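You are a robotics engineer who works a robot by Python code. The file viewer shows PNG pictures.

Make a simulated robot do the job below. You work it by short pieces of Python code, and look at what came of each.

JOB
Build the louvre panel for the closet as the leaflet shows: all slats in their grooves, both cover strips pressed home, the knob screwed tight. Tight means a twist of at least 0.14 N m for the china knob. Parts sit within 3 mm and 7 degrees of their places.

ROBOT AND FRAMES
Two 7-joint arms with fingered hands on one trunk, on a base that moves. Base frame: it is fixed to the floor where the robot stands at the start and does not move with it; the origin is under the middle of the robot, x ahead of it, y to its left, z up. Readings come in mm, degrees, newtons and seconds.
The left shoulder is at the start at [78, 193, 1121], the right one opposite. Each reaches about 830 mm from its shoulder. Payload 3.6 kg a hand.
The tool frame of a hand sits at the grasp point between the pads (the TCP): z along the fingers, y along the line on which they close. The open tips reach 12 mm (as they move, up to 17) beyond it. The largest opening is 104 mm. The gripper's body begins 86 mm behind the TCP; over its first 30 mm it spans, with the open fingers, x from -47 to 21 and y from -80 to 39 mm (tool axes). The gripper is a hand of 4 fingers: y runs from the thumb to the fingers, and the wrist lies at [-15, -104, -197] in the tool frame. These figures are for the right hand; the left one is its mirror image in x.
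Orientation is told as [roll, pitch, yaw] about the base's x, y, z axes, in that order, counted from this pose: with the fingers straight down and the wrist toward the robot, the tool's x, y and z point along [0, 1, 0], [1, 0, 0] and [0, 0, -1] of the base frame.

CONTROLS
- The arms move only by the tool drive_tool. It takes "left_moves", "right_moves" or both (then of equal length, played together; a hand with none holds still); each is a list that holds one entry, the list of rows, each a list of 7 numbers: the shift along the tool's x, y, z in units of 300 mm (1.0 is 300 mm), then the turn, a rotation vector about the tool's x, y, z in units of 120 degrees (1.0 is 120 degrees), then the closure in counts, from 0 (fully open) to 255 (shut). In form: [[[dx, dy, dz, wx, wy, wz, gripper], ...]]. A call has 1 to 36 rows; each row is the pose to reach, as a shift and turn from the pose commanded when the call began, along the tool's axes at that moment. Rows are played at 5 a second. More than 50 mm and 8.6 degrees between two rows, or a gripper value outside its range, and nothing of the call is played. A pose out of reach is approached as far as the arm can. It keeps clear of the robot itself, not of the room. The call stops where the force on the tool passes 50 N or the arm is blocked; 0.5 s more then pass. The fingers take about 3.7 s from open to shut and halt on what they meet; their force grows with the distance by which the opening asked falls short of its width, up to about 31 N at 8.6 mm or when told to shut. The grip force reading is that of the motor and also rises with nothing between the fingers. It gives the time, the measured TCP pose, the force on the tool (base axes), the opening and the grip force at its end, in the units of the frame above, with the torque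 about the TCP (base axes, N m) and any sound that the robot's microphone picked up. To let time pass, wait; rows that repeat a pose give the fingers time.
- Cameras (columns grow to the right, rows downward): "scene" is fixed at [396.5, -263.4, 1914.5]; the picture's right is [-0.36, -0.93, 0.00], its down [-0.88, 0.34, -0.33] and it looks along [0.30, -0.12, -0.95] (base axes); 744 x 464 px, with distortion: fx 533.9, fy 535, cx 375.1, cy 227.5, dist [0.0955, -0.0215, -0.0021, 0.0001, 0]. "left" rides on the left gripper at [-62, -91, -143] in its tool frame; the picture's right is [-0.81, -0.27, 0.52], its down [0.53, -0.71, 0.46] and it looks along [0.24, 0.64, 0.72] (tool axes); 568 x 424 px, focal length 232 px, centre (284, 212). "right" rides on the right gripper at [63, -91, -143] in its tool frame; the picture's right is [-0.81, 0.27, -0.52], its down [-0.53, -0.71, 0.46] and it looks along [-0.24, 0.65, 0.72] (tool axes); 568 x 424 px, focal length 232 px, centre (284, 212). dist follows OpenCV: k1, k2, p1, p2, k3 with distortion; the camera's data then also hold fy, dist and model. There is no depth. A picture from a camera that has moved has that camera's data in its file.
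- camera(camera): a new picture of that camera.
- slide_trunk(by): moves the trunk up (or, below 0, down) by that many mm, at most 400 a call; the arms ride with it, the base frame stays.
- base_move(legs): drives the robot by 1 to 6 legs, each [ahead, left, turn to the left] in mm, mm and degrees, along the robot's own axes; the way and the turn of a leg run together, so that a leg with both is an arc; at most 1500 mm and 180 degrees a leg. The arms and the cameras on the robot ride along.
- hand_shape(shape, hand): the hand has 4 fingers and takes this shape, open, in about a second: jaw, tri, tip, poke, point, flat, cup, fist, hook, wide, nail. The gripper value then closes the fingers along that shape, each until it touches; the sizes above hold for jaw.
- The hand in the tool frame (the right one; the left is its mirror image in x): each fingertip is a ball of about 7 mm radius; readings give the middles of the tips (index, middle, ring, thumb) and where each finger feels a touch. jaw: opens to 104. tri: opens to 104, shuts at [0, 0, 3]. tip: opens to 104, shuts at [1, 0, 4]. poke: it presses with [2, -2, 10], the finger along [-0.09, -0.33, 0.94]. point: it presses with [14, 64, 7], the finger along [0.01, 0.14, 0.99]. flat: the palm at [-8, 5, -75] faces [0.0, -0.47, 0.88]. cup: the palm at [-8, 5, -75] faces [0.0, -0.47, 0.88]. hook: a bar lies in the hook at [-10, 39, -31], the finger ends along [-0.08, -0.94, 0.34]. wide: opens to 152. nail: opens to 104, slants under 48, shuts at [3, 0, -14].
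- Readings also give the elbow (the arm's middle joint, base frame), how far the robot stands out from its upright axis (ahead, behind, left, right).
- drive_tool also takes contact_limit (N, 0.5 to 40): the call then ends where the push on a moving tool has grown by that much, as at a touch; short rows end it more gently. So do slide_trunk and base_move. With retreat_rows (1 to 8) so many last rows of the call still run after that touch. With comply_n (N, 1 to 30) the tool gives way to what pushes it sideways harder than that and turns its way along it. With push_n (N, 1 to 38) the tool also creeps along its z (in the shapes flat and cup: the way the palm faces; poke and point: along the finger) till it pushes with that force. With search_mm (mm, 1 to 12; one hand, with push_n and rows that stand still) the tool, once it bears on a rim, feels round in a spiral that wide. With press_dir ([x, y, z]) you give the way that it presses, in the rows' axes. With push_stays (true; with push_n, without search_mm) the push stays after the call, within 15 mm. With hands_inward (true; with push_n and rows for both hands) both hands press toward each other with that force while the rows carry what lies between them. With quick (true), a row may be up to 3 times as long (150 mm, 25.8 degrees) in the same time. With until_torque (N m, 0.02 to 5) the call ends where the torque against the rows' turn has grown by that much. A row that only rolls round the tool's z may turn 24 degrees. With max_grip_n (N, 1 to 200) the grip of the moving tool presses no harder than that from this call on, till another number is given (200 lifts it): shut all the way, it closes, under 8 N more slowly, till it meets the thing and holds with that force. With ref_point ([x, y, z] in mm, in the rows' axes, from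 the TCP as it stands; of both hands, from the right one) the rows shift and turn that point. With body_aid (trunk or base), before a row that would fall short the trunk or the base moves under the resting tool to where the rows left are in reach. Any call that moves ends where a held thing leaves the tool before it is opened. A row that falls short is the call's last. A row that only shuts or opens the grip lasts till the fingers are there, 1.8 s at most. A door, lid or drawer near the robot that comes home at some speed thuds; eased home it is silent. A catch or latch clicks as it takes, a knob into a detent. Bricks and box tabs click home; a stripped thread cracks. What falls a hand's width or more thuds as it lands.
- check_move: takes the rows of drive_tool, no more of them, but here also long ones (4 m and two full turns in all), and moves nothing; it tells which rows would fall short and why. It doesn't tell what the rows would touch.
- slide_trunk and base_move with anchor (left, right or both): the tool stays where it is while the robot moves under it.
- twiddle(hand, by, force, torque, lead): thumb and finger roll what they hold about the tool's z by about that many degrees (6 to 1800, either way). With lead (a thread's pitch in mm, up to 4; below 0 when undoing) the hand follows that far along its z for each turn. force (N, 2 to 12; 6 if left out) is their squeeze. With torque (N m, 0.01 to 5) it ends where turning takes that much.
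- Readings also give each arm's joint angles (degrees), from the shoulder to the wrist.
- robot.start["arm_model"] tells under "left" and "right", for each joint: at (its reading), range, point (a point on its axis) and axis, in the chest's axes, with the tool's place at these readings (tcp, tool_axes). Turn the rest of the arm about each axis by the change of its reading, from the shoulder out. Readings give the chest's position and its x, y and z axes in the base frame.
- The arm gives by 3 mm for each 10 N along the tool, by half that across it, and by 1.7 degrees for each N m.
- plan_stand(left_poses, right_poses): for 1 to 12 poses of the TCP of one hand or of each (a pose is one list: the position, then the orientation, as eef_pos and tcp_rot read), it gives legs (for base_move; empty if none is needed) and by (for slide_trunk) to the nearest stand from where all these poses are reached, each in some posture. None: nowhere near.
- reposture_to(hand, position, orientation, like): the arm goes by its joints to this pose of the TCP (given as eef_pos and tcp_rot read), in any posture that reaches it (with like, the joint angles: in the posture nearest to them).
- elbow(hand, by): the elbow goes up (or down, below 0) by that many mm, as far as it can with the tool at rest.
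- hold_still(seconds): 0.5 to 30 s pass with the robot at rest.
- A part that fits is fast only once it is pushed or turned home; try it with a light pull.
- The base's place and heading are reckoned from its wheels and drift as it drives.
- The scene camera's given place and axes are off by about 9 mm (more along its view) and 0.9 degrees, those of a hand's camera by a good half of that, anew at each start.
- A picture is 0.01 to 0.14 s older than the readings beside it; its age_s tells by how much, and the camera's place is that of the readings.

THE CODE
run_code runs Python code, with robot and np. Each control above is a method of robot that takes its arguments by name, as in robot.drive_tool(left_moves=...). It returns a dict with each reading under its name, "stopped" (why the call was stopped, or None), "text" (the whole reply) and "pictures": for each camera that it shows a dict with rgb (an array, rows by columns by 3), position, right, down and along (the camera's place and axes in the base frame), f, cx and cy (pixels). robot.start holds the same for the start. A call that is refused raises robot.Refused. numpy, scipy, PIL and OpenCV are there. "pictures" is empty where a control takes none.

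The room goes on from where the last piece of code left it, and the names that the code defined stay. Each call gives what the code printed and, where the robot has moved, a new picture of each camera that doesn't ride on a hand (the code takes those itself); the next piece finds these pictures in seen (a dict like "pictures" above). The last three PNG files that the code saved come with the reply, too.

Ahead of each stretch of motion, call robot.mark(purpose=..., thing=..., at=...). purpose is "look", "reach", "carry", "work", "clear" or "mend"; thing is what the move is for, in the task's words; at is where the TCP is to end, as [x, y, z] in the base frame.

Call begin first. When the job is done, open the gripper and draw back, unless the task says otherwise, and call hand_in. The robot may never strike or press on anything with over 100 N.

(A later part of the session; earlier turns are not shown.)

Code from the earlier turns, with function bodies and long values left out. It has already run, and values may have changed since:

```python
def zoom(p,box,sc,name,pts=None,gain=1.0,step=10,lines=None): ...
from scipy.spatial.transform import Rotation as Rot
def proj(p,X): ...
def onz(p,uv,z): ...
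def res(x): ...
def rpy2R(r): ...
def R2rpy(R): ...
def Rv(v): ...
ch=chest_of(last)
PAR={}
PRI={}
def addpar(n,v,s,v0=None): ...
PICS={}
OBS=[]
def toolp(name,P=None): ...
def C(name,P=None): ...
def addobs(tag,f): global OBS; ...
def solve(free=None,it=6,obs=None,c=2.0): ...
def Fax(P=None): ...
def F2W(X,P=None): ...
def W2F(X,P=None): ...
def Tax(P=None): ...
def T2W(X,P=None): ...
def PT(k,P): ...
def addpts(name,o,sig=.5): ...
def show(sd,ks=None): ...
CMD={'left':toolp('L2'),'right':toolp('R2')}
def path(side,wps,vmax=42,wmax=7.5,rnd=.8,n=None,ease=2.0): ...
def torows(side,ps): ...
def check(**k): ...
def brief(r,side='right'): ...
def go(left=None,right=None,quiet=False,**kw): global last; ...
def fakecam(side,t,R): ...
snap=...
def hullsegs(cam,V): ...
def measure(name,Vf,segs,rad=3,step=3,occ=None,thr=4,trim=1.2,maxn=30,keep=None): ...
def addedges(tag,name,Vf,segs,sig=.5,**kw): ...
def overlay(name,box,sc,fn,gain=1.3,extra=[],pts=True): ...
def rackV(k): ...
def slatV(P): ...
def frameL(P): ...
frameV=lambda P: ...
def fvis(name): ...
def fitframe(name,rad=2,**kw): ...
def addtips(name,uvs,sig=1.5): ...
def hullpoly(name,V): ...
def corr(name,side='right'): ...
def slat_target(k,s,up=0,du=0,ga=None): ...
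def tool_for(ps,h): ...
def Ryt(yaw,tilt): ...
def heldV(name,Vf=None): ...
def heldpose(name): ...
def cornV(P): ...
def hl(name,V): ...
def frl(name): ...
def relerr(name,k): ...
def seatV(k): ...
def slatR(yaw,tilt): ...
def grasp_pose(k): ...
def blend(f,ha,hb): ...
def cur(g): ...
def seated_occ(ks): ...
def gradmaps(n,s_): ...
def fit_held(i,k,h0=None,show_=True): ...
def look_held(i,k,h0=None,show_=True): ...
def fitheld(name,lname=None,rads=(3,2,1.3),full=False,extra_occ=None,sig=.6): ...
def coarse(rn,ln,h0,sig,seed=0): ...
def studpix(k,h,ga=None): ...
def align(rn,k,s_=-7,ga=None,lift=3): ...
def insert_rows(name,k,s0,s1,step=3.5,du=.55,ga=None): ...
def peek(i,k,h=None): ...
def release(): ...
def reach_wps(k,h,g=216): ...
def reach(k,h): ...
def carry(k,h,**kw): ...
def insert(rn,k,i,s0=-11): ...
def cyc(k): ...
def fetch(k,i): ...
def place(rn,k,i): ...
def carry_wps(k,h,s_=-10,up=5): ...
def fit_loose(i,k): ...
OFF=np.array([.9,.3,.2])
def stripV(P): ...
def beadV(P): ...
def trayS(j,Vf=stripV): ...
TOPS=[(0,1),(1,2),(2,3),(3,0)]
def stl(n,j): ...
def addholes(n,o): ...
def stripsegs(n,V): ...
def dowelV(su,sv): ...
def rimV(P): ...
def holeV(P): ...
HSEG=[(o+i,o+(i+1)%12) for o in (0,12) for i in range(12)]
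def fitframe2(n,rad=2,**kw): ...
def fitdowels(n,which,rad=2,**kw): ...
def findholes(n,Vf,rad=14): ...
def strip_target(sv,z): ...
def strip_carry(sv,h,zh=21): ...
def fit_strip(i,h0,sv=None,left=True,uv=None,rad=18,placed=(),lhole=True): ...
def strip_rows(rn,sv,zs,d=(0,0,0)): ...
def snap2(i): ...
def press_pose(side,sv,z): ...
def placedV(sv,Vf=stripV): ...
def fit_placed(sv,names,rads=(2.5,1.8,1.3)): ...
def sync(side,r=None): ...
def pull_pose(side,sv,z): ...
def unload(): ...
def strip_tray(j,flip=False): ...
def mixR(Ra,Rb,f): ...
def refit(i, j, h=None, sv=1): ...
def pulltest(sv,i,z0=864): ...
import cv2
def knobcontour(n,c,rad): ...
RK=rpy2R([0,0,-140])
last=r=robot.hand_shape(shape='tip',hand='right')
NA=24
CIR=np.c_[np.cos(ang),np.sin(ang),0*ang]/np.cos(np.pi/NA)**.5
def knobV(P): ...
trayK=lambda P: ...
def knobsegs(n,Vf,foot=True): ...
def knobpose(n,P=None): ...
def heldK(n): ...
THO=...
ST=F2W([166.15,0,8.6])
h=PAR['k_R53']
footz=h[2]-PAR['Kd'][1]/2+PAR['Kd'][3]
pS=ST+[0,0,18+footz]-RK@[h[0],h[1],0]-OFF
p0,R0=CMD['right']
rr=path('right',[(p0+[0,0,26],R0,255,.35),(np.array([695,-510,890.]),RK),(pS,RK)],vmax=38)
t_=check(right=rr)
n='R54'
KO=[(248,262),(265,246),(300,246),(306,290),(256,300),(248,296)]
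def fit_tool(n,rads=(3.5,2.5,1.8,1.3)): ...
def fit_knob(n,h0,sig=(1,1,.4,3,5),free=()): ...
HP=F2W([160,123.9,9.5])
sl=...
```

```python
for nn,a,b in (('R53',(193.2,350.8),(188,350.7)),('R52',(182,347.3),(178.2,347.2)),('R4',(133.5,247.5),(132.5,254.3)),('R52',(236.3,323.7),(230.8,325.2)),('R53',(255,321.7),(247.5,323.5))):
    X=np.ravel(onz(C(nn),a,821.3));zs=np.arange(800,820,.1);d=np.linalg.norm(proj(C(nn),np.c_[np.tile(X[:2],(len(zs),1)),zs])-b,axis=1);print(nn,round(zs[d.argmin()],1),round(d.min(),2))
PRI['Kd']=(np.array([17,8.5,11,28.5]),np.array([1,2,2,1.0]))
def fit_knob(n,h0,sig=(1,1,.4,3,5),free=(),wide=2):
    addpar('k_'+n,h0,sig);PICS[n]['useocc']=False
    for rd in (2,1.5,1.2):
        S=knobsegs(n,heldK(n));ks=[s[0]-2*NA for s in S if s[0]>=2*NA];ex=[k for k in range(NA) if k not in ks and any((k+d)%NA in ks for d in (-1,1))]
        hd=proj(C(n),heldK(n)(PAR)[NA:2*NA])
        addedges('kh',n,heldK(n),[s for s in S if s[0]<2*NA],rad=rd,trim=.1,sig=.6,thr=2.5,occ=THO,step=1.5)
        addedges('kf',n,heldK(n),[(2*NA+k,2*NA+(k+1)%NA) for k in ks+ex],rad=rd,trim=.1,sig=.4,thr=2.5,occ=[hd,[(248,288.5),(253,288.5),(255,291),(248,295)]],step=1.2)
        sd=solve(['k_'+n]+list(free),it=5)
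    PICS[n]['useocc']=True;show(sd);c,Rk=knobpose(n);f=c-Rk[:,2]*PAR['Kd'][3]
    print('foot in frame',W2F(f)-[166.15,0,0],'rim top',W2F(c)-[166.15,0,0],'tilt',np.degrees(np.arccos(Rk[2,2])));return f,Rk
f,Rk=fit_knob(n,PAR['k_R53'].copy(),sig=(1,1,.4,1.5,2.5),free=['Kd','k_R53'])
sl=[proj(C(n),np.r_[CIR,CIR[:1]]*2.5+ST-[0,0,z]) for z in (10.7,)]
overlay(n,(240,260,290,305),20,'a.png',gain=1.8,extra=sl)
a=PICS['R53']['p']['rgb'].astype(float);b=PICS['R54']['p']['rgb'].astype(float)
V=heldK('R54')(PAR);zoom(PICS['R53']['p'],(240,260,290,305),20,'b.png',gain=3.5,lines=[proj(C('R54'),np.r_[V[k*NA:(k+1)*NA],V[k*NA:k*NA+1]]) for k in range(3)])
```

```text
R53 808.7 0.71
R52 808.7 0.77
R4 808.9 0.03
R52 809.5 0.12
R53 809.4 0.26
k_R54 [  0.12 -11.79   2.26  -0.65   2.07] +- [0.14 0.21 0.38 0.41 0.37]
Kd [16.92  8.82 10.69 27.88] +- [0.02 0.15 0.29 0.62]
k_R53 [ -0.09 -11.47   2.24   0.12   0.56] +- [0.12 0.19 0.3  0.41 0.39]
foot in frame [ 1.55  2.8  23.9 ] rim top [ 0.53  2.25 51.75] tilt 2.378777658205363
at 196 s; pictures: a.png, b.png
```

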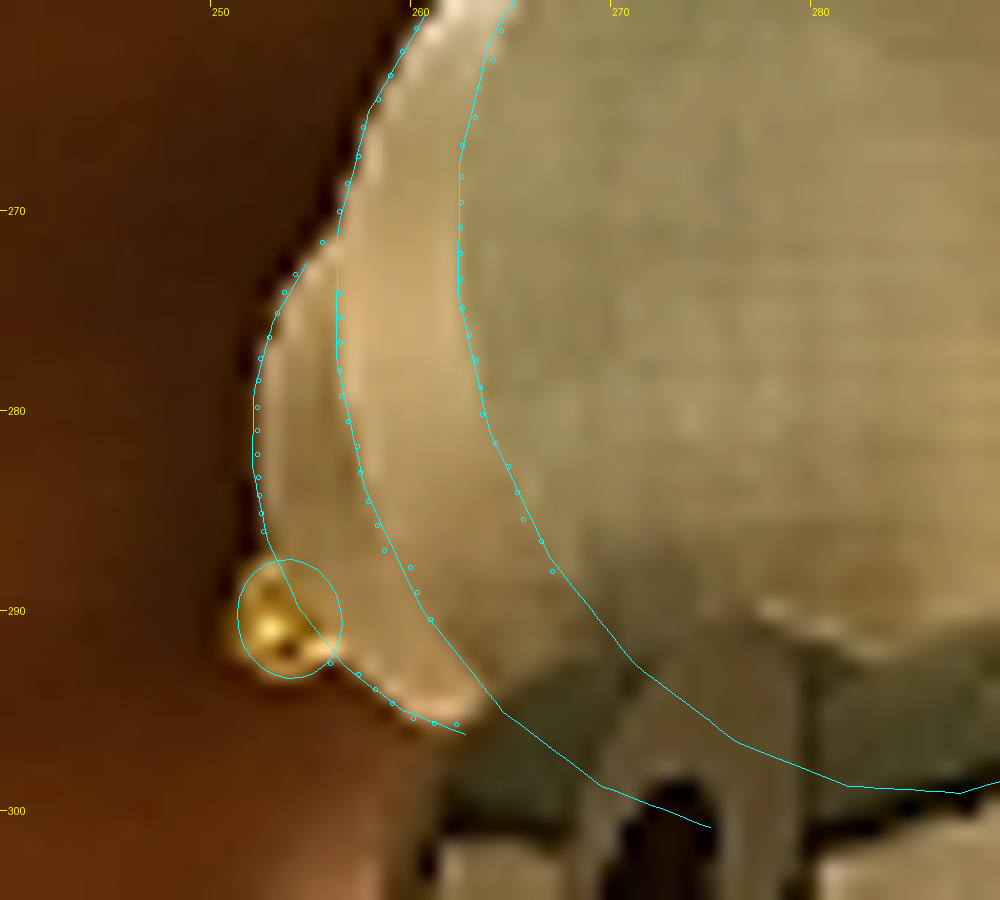

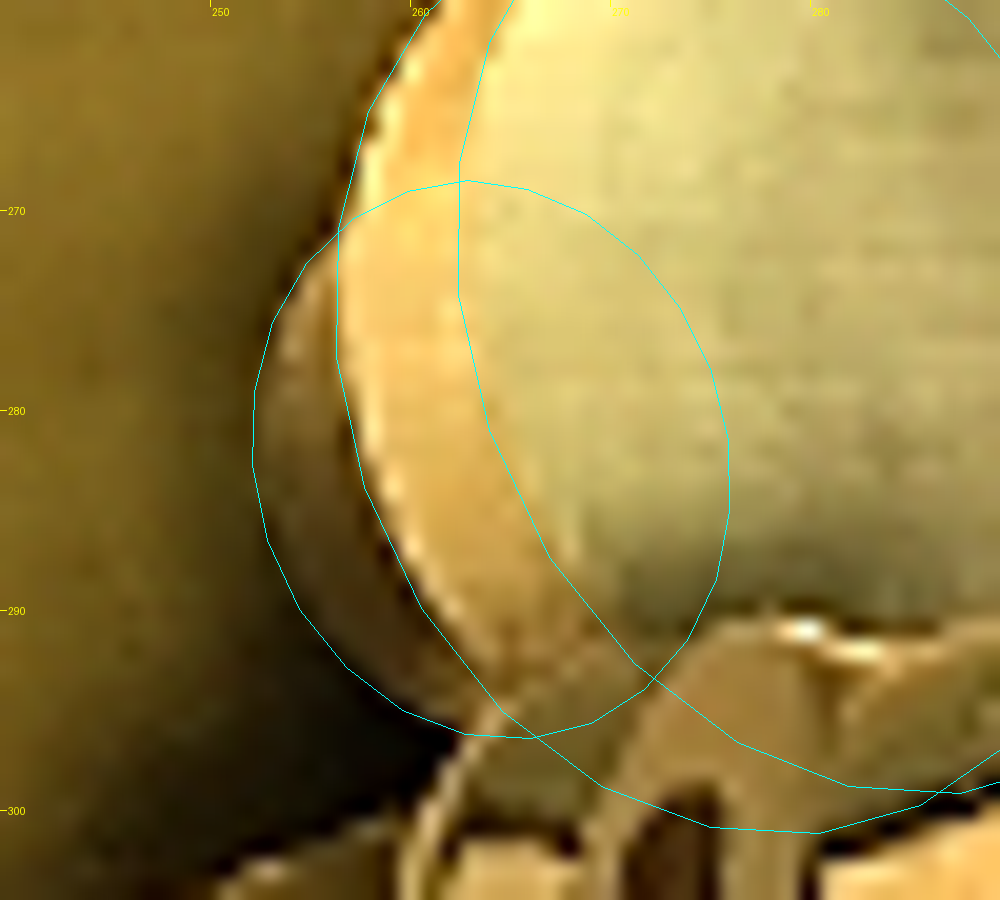

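```python
def knob_tool(n,z,yaw=0,lev=1.,d=(0,0)):
    """commanded tool pose that puts the knob's foot on the stud's axis at frame height z"""
    t,R=toolp(n);c,Rk=knobpose(n);f=c-Rk[:,2]*PAR['Kd'][3]
    w=np.cross(Rk[:,2],[0,0,1]);Q=Rv([0,0,yaw])@Rot.from_rotvec(w*lev).as_matrix()
    return corr(n)(F2W([166.15+d[0],d[1],z])+Q@(t-f),Q@R)
def look_knob(i,j):
    n='R%d'%i;snap(n);corr(n)
    fit_tool0(n);print('off',toolp(n)[0]-CMD['right'][0],R2rpy(toolp(n)[1]))
    out=fit_knob(n,PAR['k_R%d'%j].copy(),sig=(1,1,.4,1.5,3))
    print('res',[(o['tag'],len(o['f'](PAR)),round(float(np.median(abs(o['f'](PAR)))),2)) for o in OBS if o['tag'].endswith('@'+n)])
    overlay(n,(235,235,315,315),11,'a.png',gain=1.8);overlay(n,(0,220,400,424),3,'b.png',gain=1.8);return out
def fit_tool0(n):
    # start from the bright dowel top in the far strip's right hole
    DP=F2W([160,123.9,7.5]);uv=proj(C(n),DP)[0];a=PICS[n]['p']['rgb'].astype(float)[...,1];x0,y0=int(uv[0])-12,int(uv[1])-12
    if x0>=0 and y0+25<424:
        w=a[y0:y0+25,x0:x0+25];m=w>(w.max()+np.median(w))/2;yy,xx=np.nonzero(m);c=np.array([xx.mean()+x0,yy.mean()+y0]);print('dowel',uv,c)
        addobs('tmp',lambda P:(proj(C(n,P),DP)[0]-c)/.3);solve(['e_'+n],obs=OBS[-1:],c=100);OBS.pop()
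    fit_tool(n,rads=(2.5,2,1.6,1.3))
p,R=knob_tool('R54',12,lev=.8);print(p,R2rpy(R))
robot.mark(purpose='carry',thing='knob',at=p.tolist())
r=go(right=path('right',[(p,R)],n=5),contact_limit=4)
f,Rk=look_knob(55,54)
```

```text
[ 717.74 -369.81  880.44] [  -1.78    0.67 -140.01]
right t 197.8 pos [720.5, -369.2, 879.2] cmd [ 717.74 -369.81  880.44] fk [ 718.45 -370.36  875.01] rot [-1.8, 0.8, -140.3] cmd [  -1.78    0.67 -140.01]
  F [-0.6, 0.2, -0.9] M [0.01, 0.02, -0.03] w 23.1 gf 10.2 tips [[1.5, 10.3, 3.6], [-8.7, -2.8, -57.7], [-25.5, -4.7, -65.8], [0.5, -33.0, 2.9]] q [132.2, 34.8, -114.3, 92.4, -65.1, 104.5, 23.6] elbow [649.2, -532.1, 1162.2]
  > right_touch: [[0.7, 6.1, 4.0], -, -, [0.5, -27.0, 3.5]]
  > right joints allow a turn about the tool's z of: [150.0, -190.0]
dowel [ 39.67 357.03] [ 40.74 359.86]
e_R55 [ 0.33 -1.58 -0.93  0.01  0.02 -0.02] +- [0.06 0.11 0.29 0.06 0.06 0.05]
off [ 3.18 -0.5  -2.77] [  -1.75    0.77 -140.31]
k_R55 [  0.05 -11.54   2.23  -0.6    1.71] +- [0.14 0.2  0.39 0.35 0.28]
foot in frame [-0.43  0.19 11.79] rim top [-0.36  0.15 39.67] tilt 0.17202972520086743
res [('pl1@R55', 54, 0.42), ('plh1@R55', 26, 0.71), ('fr@R55', 49, 0.36), ('kh@R55', 56, 0.22), ('kf@R55', 21, 0.14)]
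at 198 s; pictures: scene, a.png, b.png
```

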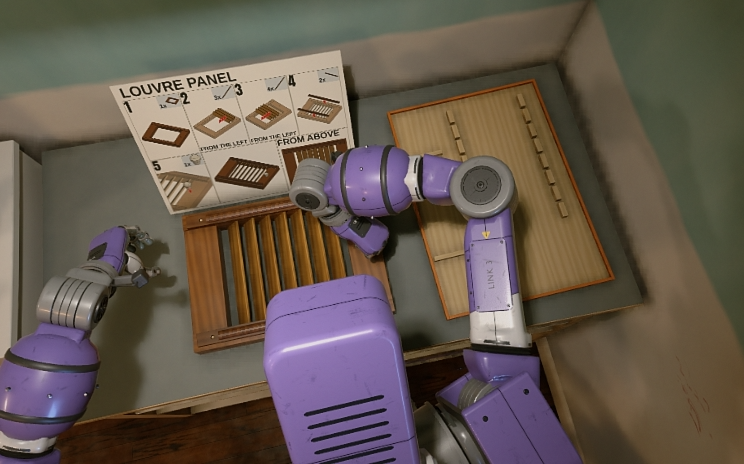

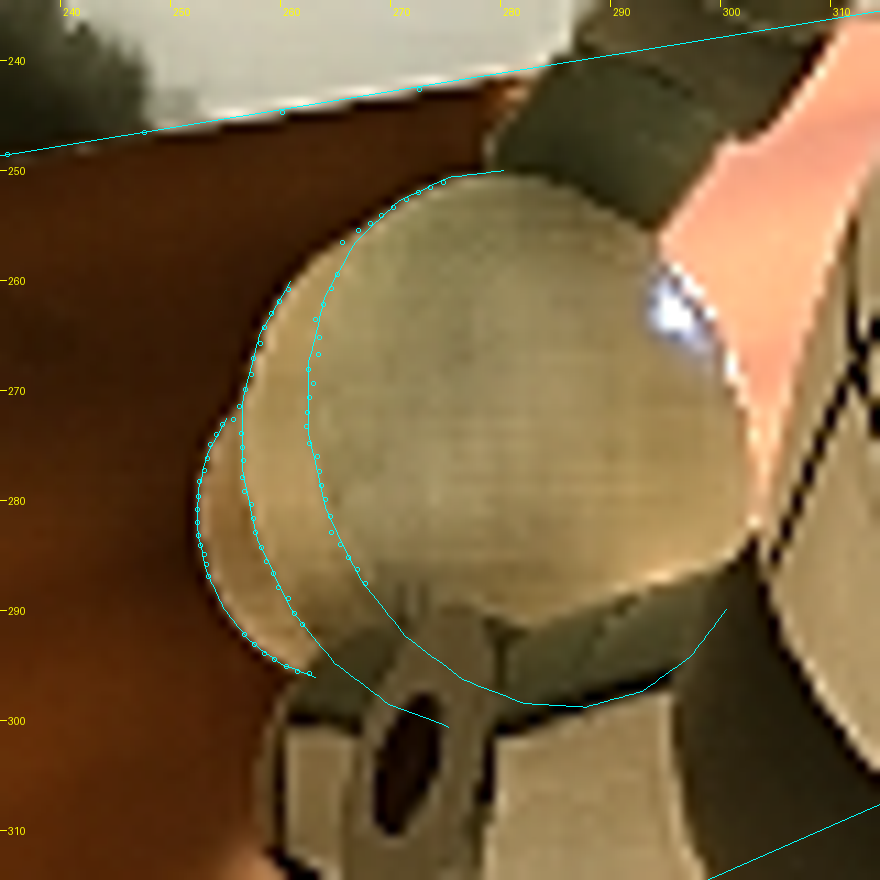

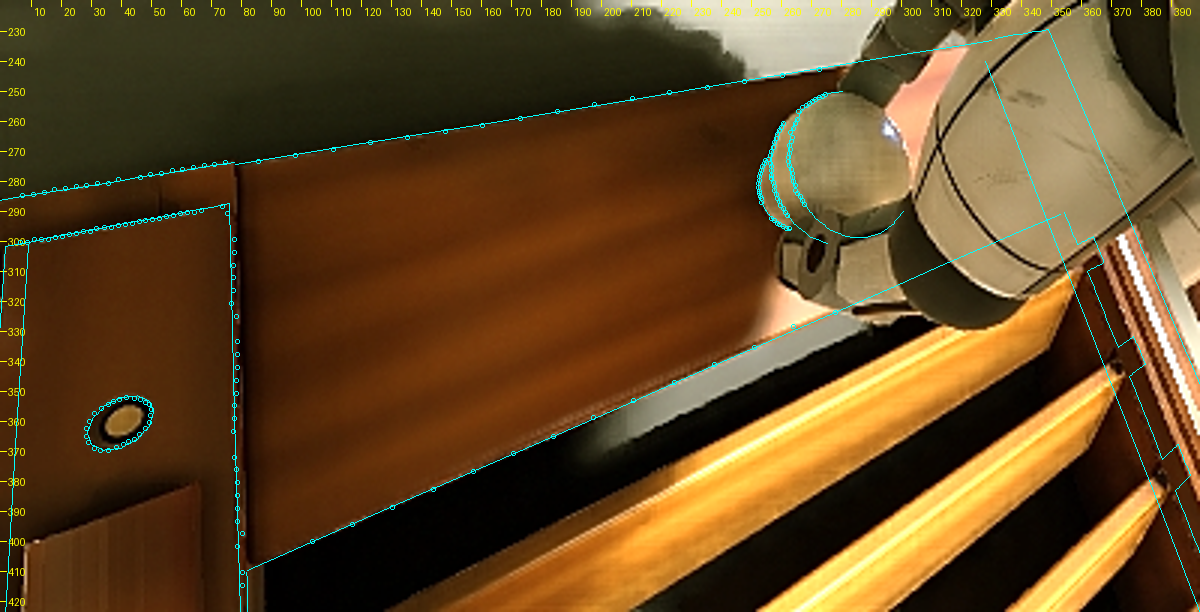

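```python
rows=[(*knob_tool('R55',z,lev=0),255) for z in np.arange(10.8,-1,-1.1)]
robot.mark(purpose='carry',thing='knob',at=rows[7][0].tolist())
r=go(right=rows,contact_limit=2.5)
if r['stopped']: CMD['right']=(np.r_[rows[-1][0][:2],r['right_eef_pos'][2]+1.5],rows[-1][1])
f,Rk=look_knob(56,55)
```

```text
right t 199.4 pos [719.1, -370.9, 876.2] cmd [ 719.1 -370.9  876.2] fk [ 717.67 -370.8   872.49] rot [-1.8, 0.8, -140.3] cmd [  -1.8    0.8 -140.3]
  F [0.8, 0.0, 0.4] M [0.0, -0.01, -0.01] w 22.2 gf 10.0 tips [[1.8, 10.5, 5.8], [-8.7, -2.8, -57.7], [-25.5, -4.7, -65.8], [0.2, -33.4, 2.7]] q [131.9, 34.9, -114.3, 92.6, -65.4, 104.3, 23.6] elbow [647.1, -530.6, 1163.6]
  > right_touch: [[2.1, 5.8, 4.8], -, -, [0.3, -26.7, 2.9]]
  > right joints allow a turn about the tool's z of: [150.0, -190.0]
  > stopped in row 5 (right hand): the force on the tool changed by as much as was asked; the commanded pose now lies on the row's line, as far along as the tool got
dowel [ 34.07 363.42] [ 38.37 362.28]
e_R56 [ 1.54 -0.42 -1.19  0.01  0.02 -0.01] +- [0.06 0.11 0.29 0.06 0.06 0.05]
off [ 2.98 -0.91 -2.67] [  -1.79    0.78 -140.25]
k_R56 [  0.18 -11.6    2.18   0.51   3.51] +- [0.14 0.2  0.39 0.35 0.28]
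foot in frame [0.59 0.84 9.21] rim top [ 0.51 -0.2  37.07] tilt 2.147666702904867
res [('pl1@R56', 55, 0.41), ('plh1@R56', 27, 0.59), ('fr@R56', 50, 0.41), ('kh@R56', 56, 0.17), ('kf@R56', 20, 0.17)]
at 199 s; pictures: scene, a.png, b.png
```

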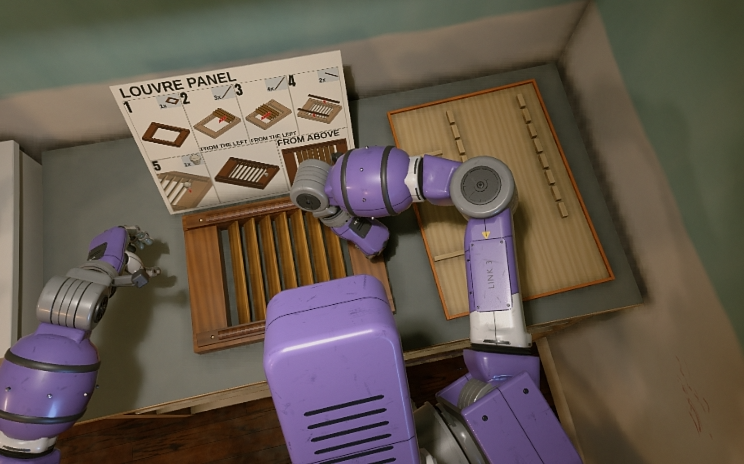

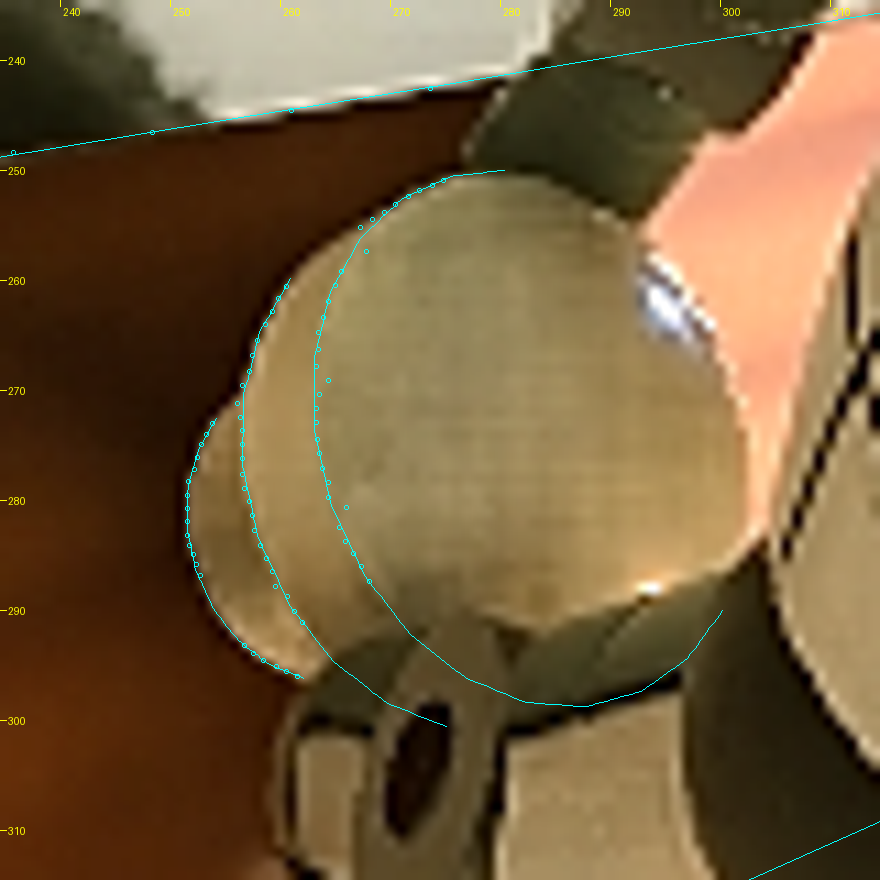

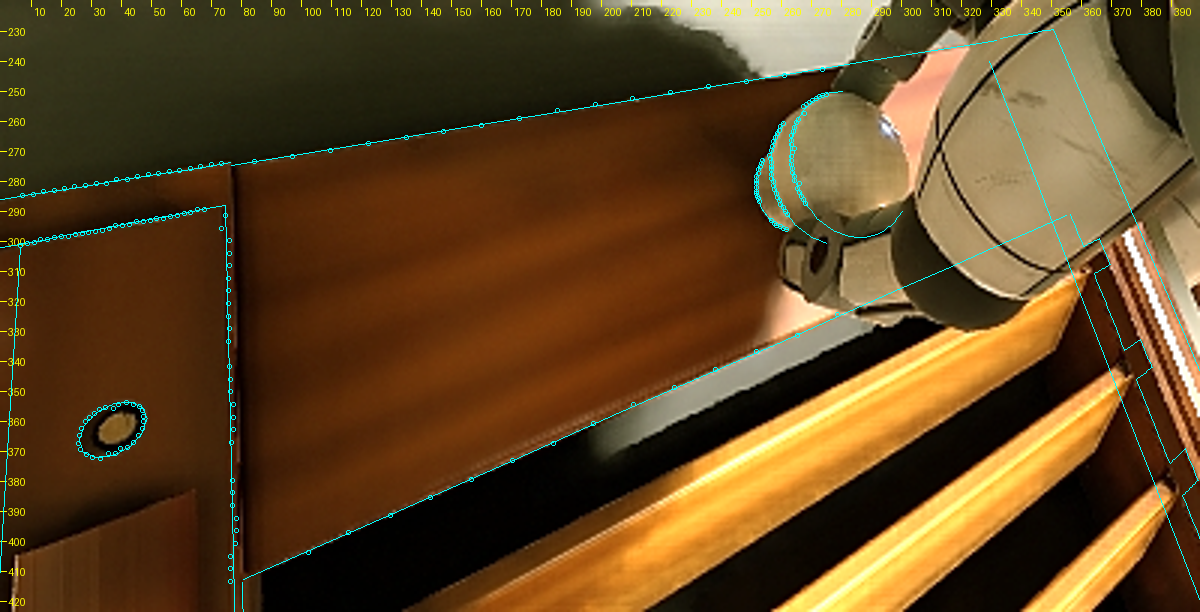

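```python
t,R=toolp('R56');c,Rk=knobpose('R56');p0,R0=CMD['right']
cm=c-Rk[:,2]*4.4;arm=t-cm;sh=Fax()[1]@np.array([-.2,.8,0])
def turnrows(angs,sh=np.zeros(3),g=255):
    return [(p0+sh*min(1,(k+1)/2)-arm+Rv([0,0,-a])@arm,Rv([0,0,-a])@R0,g) for k,a in enumerate(angs)]
rows=turnrows([0,2,7,14,22,30,38,46,53,58,60]);t_=check(right=rows);print(t_);assert t_.startswith('every row')
robot.mark(purpose='work',thing='knob',at=rows[-1][0].tolist())
r=go(right=rows,push_n=3,press_dir=(R0.T@[0,0,-1.]).tolist())
CMD['right']=(np.r_[rows[-1][0][:2],r['right_eef_pos'][2]],rows[-1][1])
snap('R57');n='R57';corr(n)
zoom(PICS[n]['p'],(0,0,568,424),2,'b.png',gain=1.5,step=20)
f,Rk=fit_knob(n,PAR['k_R56'].copy(),sig=(1,1,.6,2,4));overlay(n,(235,235,315,315),11,'a.png',gain=1.8)
```

```text
every row is in reach
right fingertips at the last pose, as now bent (base frame): [[707.0, -356.0, 871.0], [721.0, -352.0, 934.0], [728.0, -338.0, 943.0], [748.0, -369.0, 873.0]]
right t 202.0 pos [717.4, -357.9, 870.1] cmd [ 717.4 -357.9  870.1] fk [ 716.18 -358.43  866.49] rot [-2.0, 0.8, 159.9] cmd [ -2.    0.8 159.9]
  F [1.7, -0.8, -1.2] M [0.03, 0.05, 0.04] w 22.2 gf 9.7 tips [[2.5, 9.6, 4.0], [-8.7, -2.8, -57.7], [-25.5, -4.7, -65.8], [0.7, -33.9, 3.5]] q [128.9, 46.1, -111.2, 90.3, -49.6, 85.8, 65.8] elbow [623.2, -589.0, 1140.6]
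  > right_touch: [[1.9, 5.1, 4.8], -, -, [1.7, -28.3, 2.9]]
  > right joints allow a turn about the tool's z of: [90.0, -250.0]
k_R57 [  0.96 -12.64   2.44  -0.73   2.22] +- [0.18 0.27 0.55 0.36 0.27]
foot in frame [ 0.58 -1.05  3.43] rim top [ 0.44 -1.06 31.31] tilt 0.2817592144388568
at 202 s; pictures: scene, b.png, a.png
```

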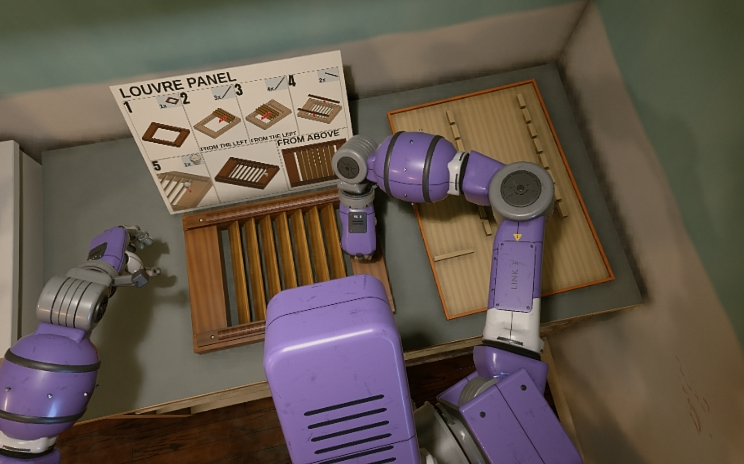

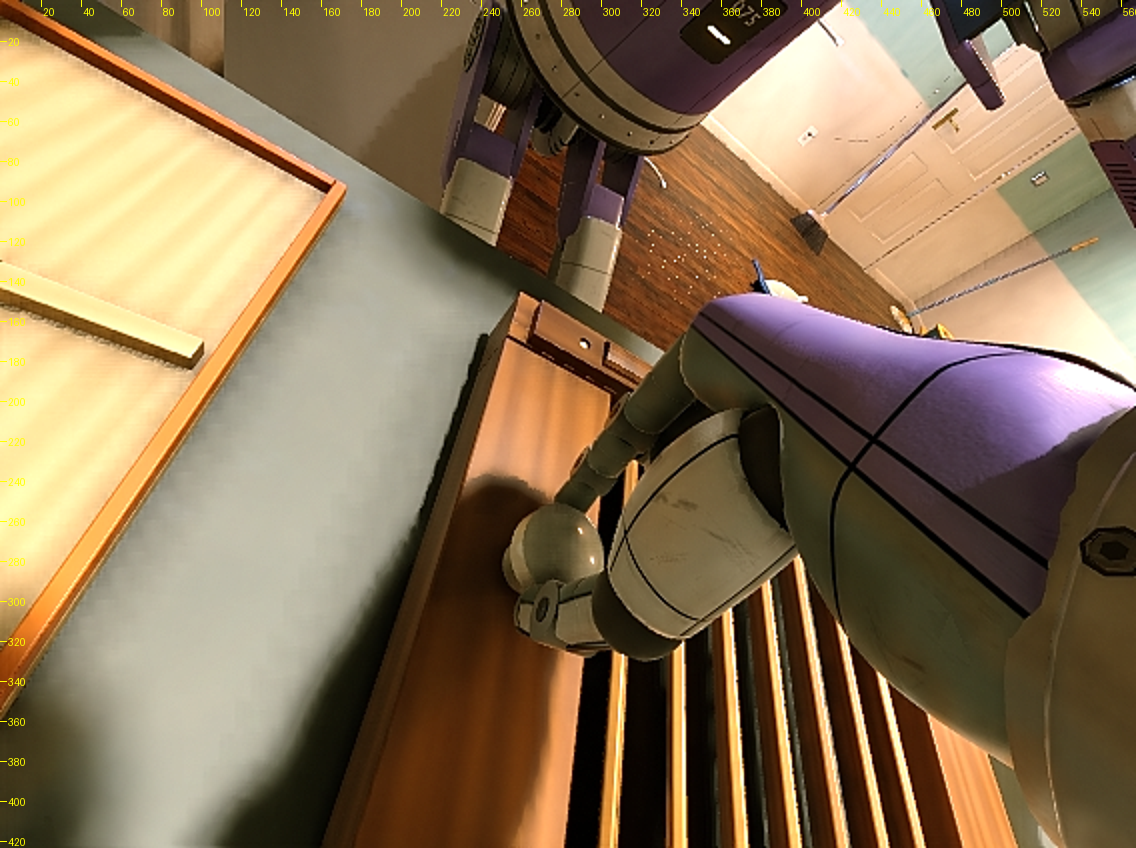

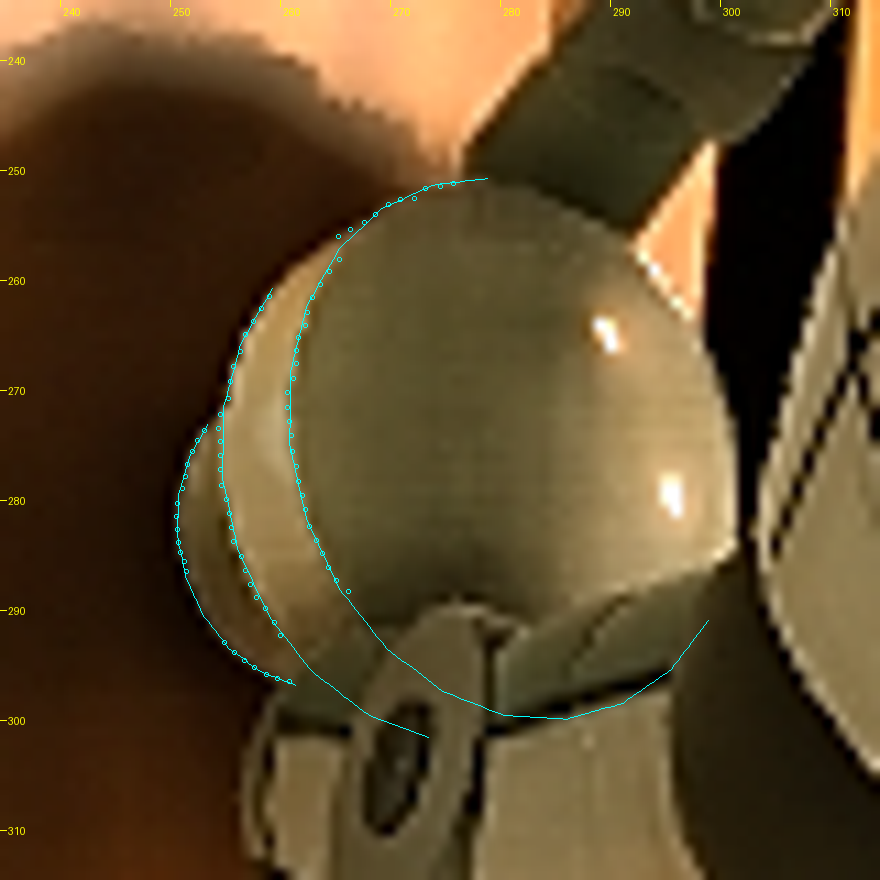

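```python
def fit_tool2(n,rads=(3,2.2,1.6,1.3)):
    Vf=placedV(-1);HO=[(245,250),(272,245),(283,222),(305,195),(335,165),(360,140),(568,140),(568,424),(440,424),(390,290),(330,335),(255,330),(245,300)]
    for rd in rads:
        addedges('pl-1',n,Vf,TOPS,rad=min(rd,2),maxn=30,step=2,sig=.8,occ=[HO,hullpoly(n,placedV(-1,beadV)(PAR))])
        addedges('plh-1',n,placedV(-1,holeV),HSEG,rad=min(rd,1.5),trim=.05,sig=1.5,thr=4)
        fitframe2(n,rd,sig=.6,occ=[HO,hullpoly(n,np.r_[Vf(PAR),placedV(-1,beadV)(PAR)])])
        sd=solve(['e_'+n],it=4)
    show(sd)
n='R57';fit_tool2(n);print(toolp(n)[0]-CMD['right'][0])
f,Rk=fit_knob(n,PAR['k_R56'].copy(),sig=(1,1,.6,2,4))
overlay(n,(150,130,350,424),3,'b.png',gain=1.5)
print(last['text'])
```

```text
e_R57 [ 0.27 -0.25 -0.07 -0.   -0.01 -0.  ] +- [0.45 0.21 0.36 0.06 0.06 0.05]
[ 1.52  0.12 -0.64]
k_R57 [  0.96 -12.64   2.44  -0.73   2.22] +- [0.18 0.27 0.55 0.36 0.27]
foot in frame [ 0.78 -0.74  3.36] rim top [ 0.64 -0.75 31.24] tilt 0.28212597500940256
time: 202.0
left_eef_pos: [814.1, 19.9, 963.3]
left_tcp_rot: [-14.0, -0.3, 4.1]
left_contact_force: [-0.2, 0.7, 0.0]
left_wrist_torque: [0.02, -0.05, 0.0]
left_width: 41.7
left_finger_force: 0.0
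left_shape: jaw
left_fingertips: [[-6.2, 27.2, 4.3], [10.6, 28.0, 3.5], [28.0, 29.1, -0.4], [-0.5, -28.5, 3.9]]
left_joint angles: [110.2, 51.5, -69.7, 98.9, -110.3, 65.9, -134.1]
left_elbow: [459.7, 213.6, 1092.2]
right_eef_pos: [717.4, -357.9, 870.1]
right_tcp_rot: [-2.0, 0.8, 159.9]
right_contact_force: [1.7, -0.8, -1.2]
right_wrist_torque: [0.03, 0.05, 0.04]
right_width: 22.2
right_finger_force: 9.7
right_shape: tip
right_fingertips: [[2.5, 9.6, 4.0], [-8.7, -2.8, -57.7], [-25.5, -4.7, -65.8], [0.7, -33.9, 3.5]]
right_touch: [[1.9, 5.1, 4.8], -, -, [1.7, -28.3, 2.9]]
right_joint angles: [128.9, 46.1, -111.2, 90.3, -49.6, 85.8, 65.8]
right_elbow: [623.2, -589.0, 1140.6]
right joints allow a turn about the tool's z of: [90.0, -250.0]
trunk travel left (down, up): [-356.0, 180.0]
robot x, y, heading: [244.1, -246.6, 10.0]
stands out: [674.0, 271.0, 493.0, 474.0]
chest position: [305.7, -239.9, 1134.2]
chest axes: [[0.8413, 0.1501, -0.5193], [-0.1755, 0.9845, 0.0002], [0.5113, 0.091, 0.8546]]
stops so far: 1
at 202 s; pictures: b.png
```

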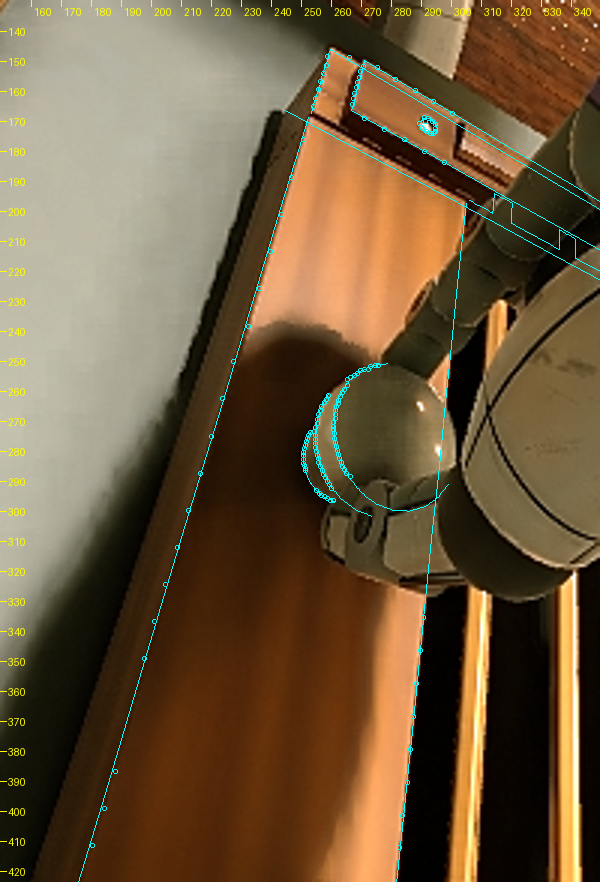

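```python
RT=rpy2R([0,0,160]);c,Rk=knobpose('R57');cm=c-[0,0,4.4]
p0,R0=CMD['right'];p,R=corr('R57')(cm-[0,0,.7]-RT@[.8,-.5,3.6],RT);print(p0,p)
robot.mark(purpose='reach',thing='knob',at=p.tolist())
r=go(right=[(p0,R0,112)])
r=go(right=path('right',[(p,R,112)],n=4),contact_limit=4)
n='R58';snap(n);corr(n)
t,Rt=toolp(n);h0=np.r_[Rt.T@(cm-t),0,0];print(h0)
V=knobV(PAR)+c;zoom(PICS[n]['p'],(235,210,335,310),9,'a.png',gain=1.8,lines=[proj(C(n),np.r_[V[k*NA:(k+1)*NA],V[k*NA:k*NA+1]]) for k in range(3)])
```

```text
[ 715.62 -358.72  870.1 ] [ 727.03 -362.96  870.72]
right t 203.8 pos [717.2, -357.7, 869.7] cmd [ 715.62 -358.72  870.1 ] fk [ 716.46 -358.92  866.58] rot [-1.8, 0.7, 159.9] cmd [ -1.78   0.67 159.99]
  F [-0.3, 0.2, 0.4] M [-0.01, -0.02, -0.02] w 59.0 gf 0.0 tips [[0.4, 36.0, 3.6], [-8.6, -3.8, -48.3], [-25.0, -7.0, -55.5], [-0.1, -38.2, 3.1]] q [128.9, 46.1, -111.2, 90.2, -49.6, 85.9, 65.8] elbow [623.2, -589.0, 1140.6]
  > left_mean force: [-0.06, -0.03, -0.26]
  > right_mean force: [0.42, -0.11, -0.21]
  > right joints allow a turn about the tool's z of: [90.0, -250.0]
right t 204.9 pos [727.0, -362.6, 870.6] cmd [ 727.03 -362.96  870.72] fk [ 726.73 -363.56  866.99] rot [0.1, -0.4, 159.8] cmd [  0.17  -0.13 160.11]
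  F [0.9, -0.9, 0.7] M [0.01, -0.02, 0.02] w 59.0 gf 0.1 tips [[0.4, 36.0, 3.6], [-8.6, -3.8, -48.3], [-25.0, -7.0, -55.5], [-0.5, -37.0, 2.5]] q [128.3, 43.9, -111.3, 85.2, -48.7, 89.2, 64.5] elbow [629.3, -576.8, 1142.3]
  > right joints allow a turn about the tool's z of: [90.0, -250.0]
[ 0.18 -1.63  3.55  0.    0.  ]
at 205 s; pictures: scene, a.png
```

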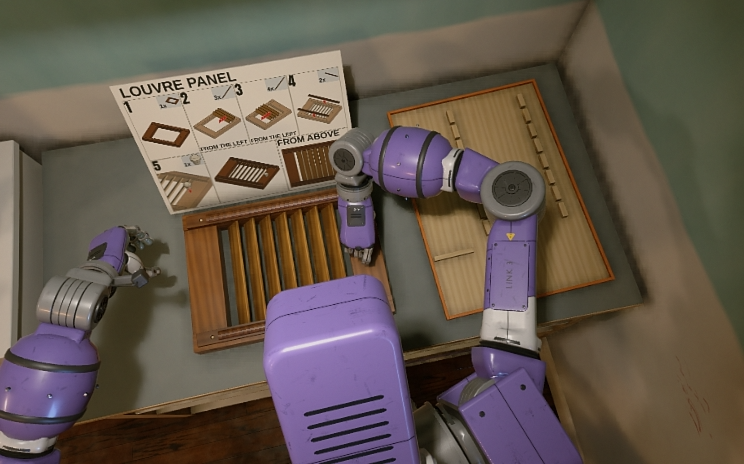

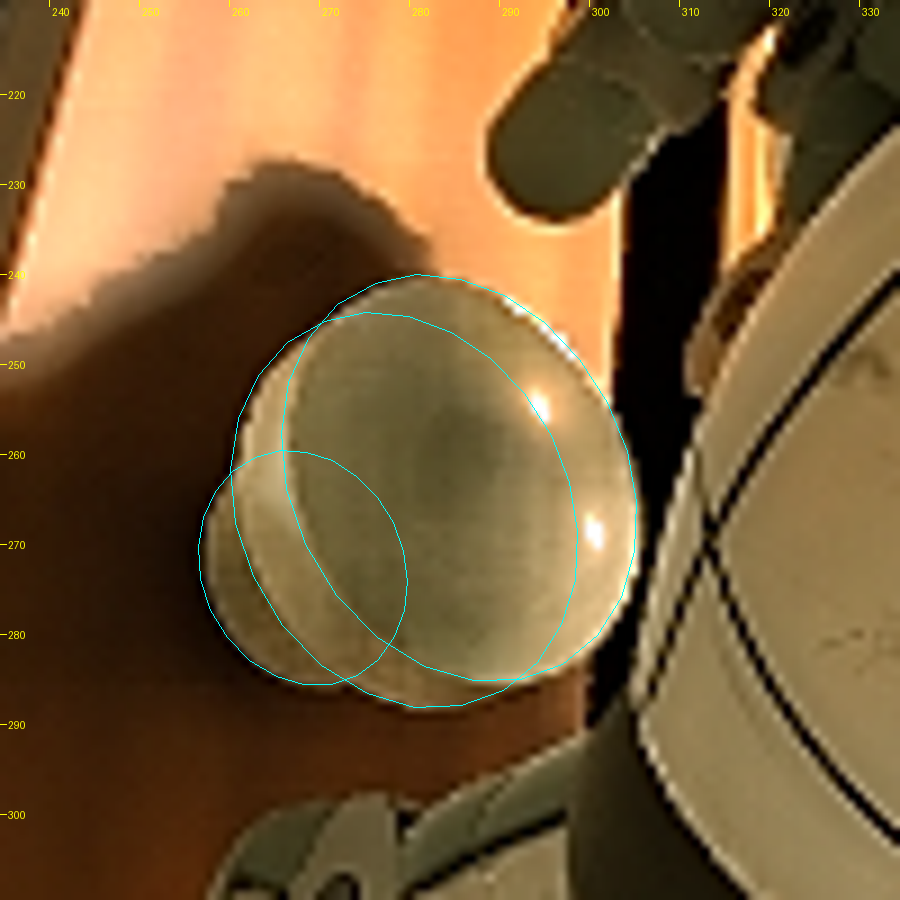

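```python
def free_knob(n,h0,occ=()):
    addpar('k_'+n,h0,(3,3,3,1,1));PICS[n]['useocc']=False
    for rd in (3,2,1.5,1.2):
        S=knobsegs(n,heldK(n));ks=[s[0]-2*NA for s in S if s[0]>=2*NA];hd=proj(C(n),heldK(n)(PAR)[NA:2*NA])
        addedges('kh',n,heldK(n),[(k,(k+1)%NA) for k in range(NA)]+[s for s in S if NA<=s[0]<2*NA],rad=rd,trim=.1,sig=.6,thr=2.5,occ=list(occ),step=1.5)
        addedges('kf',n,heldK(n),[(2*NA+k,2*NA+(k+1)%NA) for k in ks],rad=rd,trim=.1,sig=.5,thr=2.5,occ=[hd],step=1.2)
        sd=solve(['k_'+n],it=5)
    PICS[n]['useocc']=True;show(sd);c,Rk=knobpose(n)
    # height from the viewing ray's closest approach to the stud's axis
    o=C(n)['position'];d=c-o;s=((ST-o)[:2]@d[:2])/(d[:2]@d[:2]);cz=W2F(o+s*d)
    print('rim top',W2F(c)-[166.15,0,0],'tilt',round(np.degrees(np.arccos(Rk[2,2])),2),'| on axis: foot above rail',round(cz[2]-PAR['Kd'][3]+2.1,2),'side',cz[:2]-[166.15,0]);return o+s*d
fit_tool2(n);c58=free_knob(n,h0)
robot.mark(purpose='work',thing='knob',at=(p-[0,0,1.5]).tolist())
last=r=robot.twiddle(hand='right',by=360,force=8,torque=.18,lead=1.5);print(r['text'])
n='R59';snap(n)
V=knobV(PAR)+c58;zoom(PICS[n]['p'],(235,210,335,310),9,'a.png',gain=1.8,lines=[proj(C(n),np.r_[V[k*NA:(k+1)*NA],V[k*NA:k*NA+1]]) for k in range(3)])
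```

```text
e_R58 [ 0.18 -0.51 -0.15 -0.   -0.01  0.01] +- [0.48 0.21 0.36 0.06 0.06 0.05]
k_R58 [-0.62 -1.47  4.02  0.64 -0.19] +- [0.16 0.2  0.37 0.33 0.39]
rim top [ 0.3  -0.52 30.63] tilt 0.27 | on axis: foot above rail 5.04 side [ 0.4  -0.42]
time: 226.7
left_eef_pos: [813.7, 20.1, 963.5]
left_tcp_rot: [-14.0, -0.3, 4.1]
left_contact_force: [-0.4, -0.4, -0.3]
left_mean force: [-0.05, 0.11, -0.02]
left_wrist_torque: [-0.01, 0.02, 0.01]
left_width: 41.7
left_finger_force: 0.0
left_shape: jaw
left_fingertips: [[-6.2, 27.2, 4.3], [10.6, 28.0, 3.5], [28.0, 29.1, -0.4], [-0.5, -28.5, 3.9]]
left_joint angles: [110.2, 51.5, -69.7, 98.9, -110.3, 65.9, -134.1]
left_elbow: [459.7, 213.6, 1092.2]
right_eef_pos: [728.4, -361.8, 868.8]
right_tcp_rot: [0.1, -0.2, 159.7]
right_contact_force: [-0.4, 0.5, 1.1]
right_mean force: [-1.37, 0.69, -0.06]
right_wrist_torque: [-0.01, -0.02, 0.01]
right_width: 34.4
right_finger_force: 0.0
right_shape: tip
right_fingertips: [[5.7, 24.5, 5.6], [-7.8, -3.0, -50.8], [-24.3, -6.2, -60.3], [-6.0, -25.9, 3.1]]
right_joint angles: [128.1, 43.8, -111.3, 85.0, -48.8, 89.1, 64.5]
right_elbow: [629.3, -576.8, 1142.3]
trunk travel left (down, up): [-356.0, 180.0]
robot x, y, heading: [244.1, -246.6, 10.0]
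stands out: [674.0, 272.0, 494.0, 464.0]
chest position: [305.3, -239.8, 1134.2]
chest axes: [[0.8415, 0.15, -0.519], [-0.1755, 0.9845, 0.0], [0.5109, 0.0911, 0.8548]]
stops so far: 1
fingers rolled: 359.0
strokes: 9
at 227 s; pictures: scene, a.png
```

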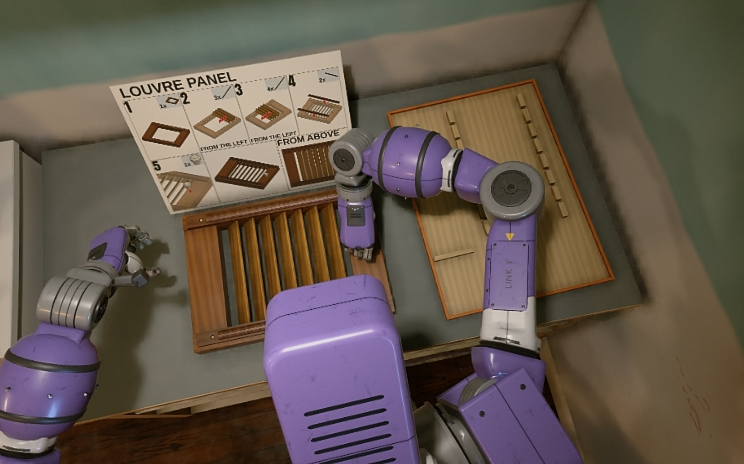

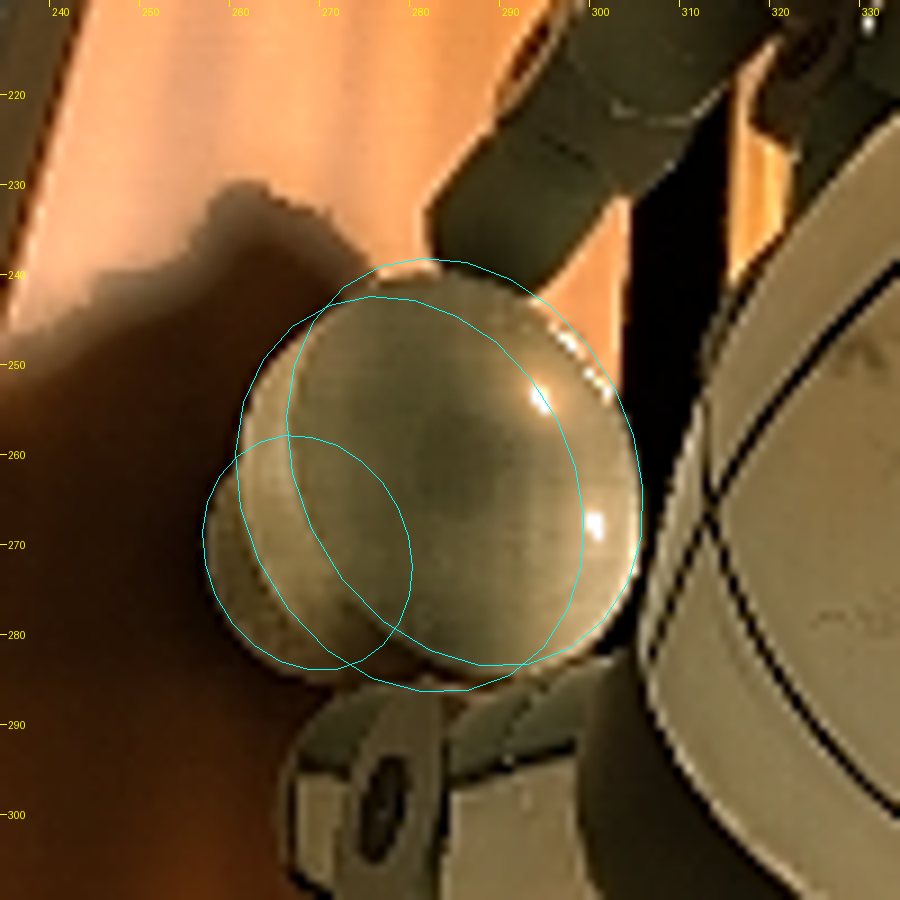

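```python
def track(n,m):
    """pose of picture n from that of m by points tracked on the frame, tray and table"""
    a=cv2.cvtColor(np.clip(PICS[m]['p']['rgb'],0,255).astype(np.uint8),cv2.COLOR_RGB2GRAY);b=cv2.cvtColor(np.clip(PICS[n]['p']['rgb'],0,255).astype(np.uint8),cv2.COLOR_RGB2GRAY)
    PICS[n]['t'],PICS[n]['R']=toolp(m);PAR['e_'+n][:]=0;PRI['e_'+n]=(np.zeros(6),np.array([1.5,1.5,5,.15,.15,.15]))
    X=np.array([F2W([200,-145,0]),F2W([160,-124,8.5]),F2W([190,-111,9.5]),F2W([200,-111,0])]+[np.ravel(onz(C('R58'),uv,z)) for uv,z in TRK])
    u0=proj(C(m),X).astype(np.float32);u1,s_,_=cv2.calcOpticalFlowPyrLK(a,b,u0[:,None],None,winSize=(15,15),maxLevel=1);u1=u1[:,0];print(np.round(u1-u0,2).tolist())
    addobs('trk@'+n,lambda P:(proj(C(n,P),X)-u1).ravel()/.15);solve(['e_'+n]);fit_tool2(n,rads=(1.6,1.3))
g=cv2.cvtColor(np.clip(PICS['R58']['p']['rgb'],0,255).astype(np.uint8),cv2.COLOR_RGB2GRAY)
TRK=[(tuple(proj(C('R58'),np.ravel(onz(C('R57'),uv,z)))[0]),z) for uv,z in (((171,92),814),((100,173),815))];print(TRK)
n='R59';track(n,'R58')
FO=[[(280,241),(280,225),(305,225),(295,244)],[(262,290),(273,285),(283,284.5),(292,284),(304,280),(304,300),(262,300)]]
c59=free_knob(n,PAR['k_R58'].copy(),FO);c58b=free_knob('R58',PAR['k_R58'].copy(),FO);print(c59-c58b)
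overlay(n,(235,210,335,310),9,'a.png',gain=1.8)
```

```text
[((np.float64(177.14356948137169), np.float64(97.71403687916228)), 814), ((np.float64(113.95354194613373), np.float64(172.4045083295647)), 815)]
[[0.38999998569488525, -1.0], [0.5899999737739563, -1.1200000047683716], [0.3799999952316284, -1.3899999856948853], [0.41999998688697815, -1.2400000095367432], [0.09000000357627869, -1.409999966621399], [-0.10000000149011612, -1.6299999952316284]]
e_R59 [ 0.5   0.2  -1.55  0.02  0.04 -0.  ] +- [0.17 0.14 0.21 0.08 0.07 0.04]
k_R59 [-0.4  -0.86  3.87  0.79 -0.34] +- [0.2  0.26 0.48 0.38 0.44]
rim top [ 0.12 -0.71 29.23] tilt 0.42 | on axis: foot above rail 3.97 side [ 0.41 -0.43]
k_R58 [-0.71 -1.31  4.28  0.81 -0.39] +- [0.2  0.26 0.47 0.39 0.44]
rim top [ 0.19 -0.68 30.37] tilt 0.5 | on axis: foot above rail 5.01 side [ 0.43 -0.45]
[ 0.02  0.01 -1.05]
at 227 s; pictures: a.png
```

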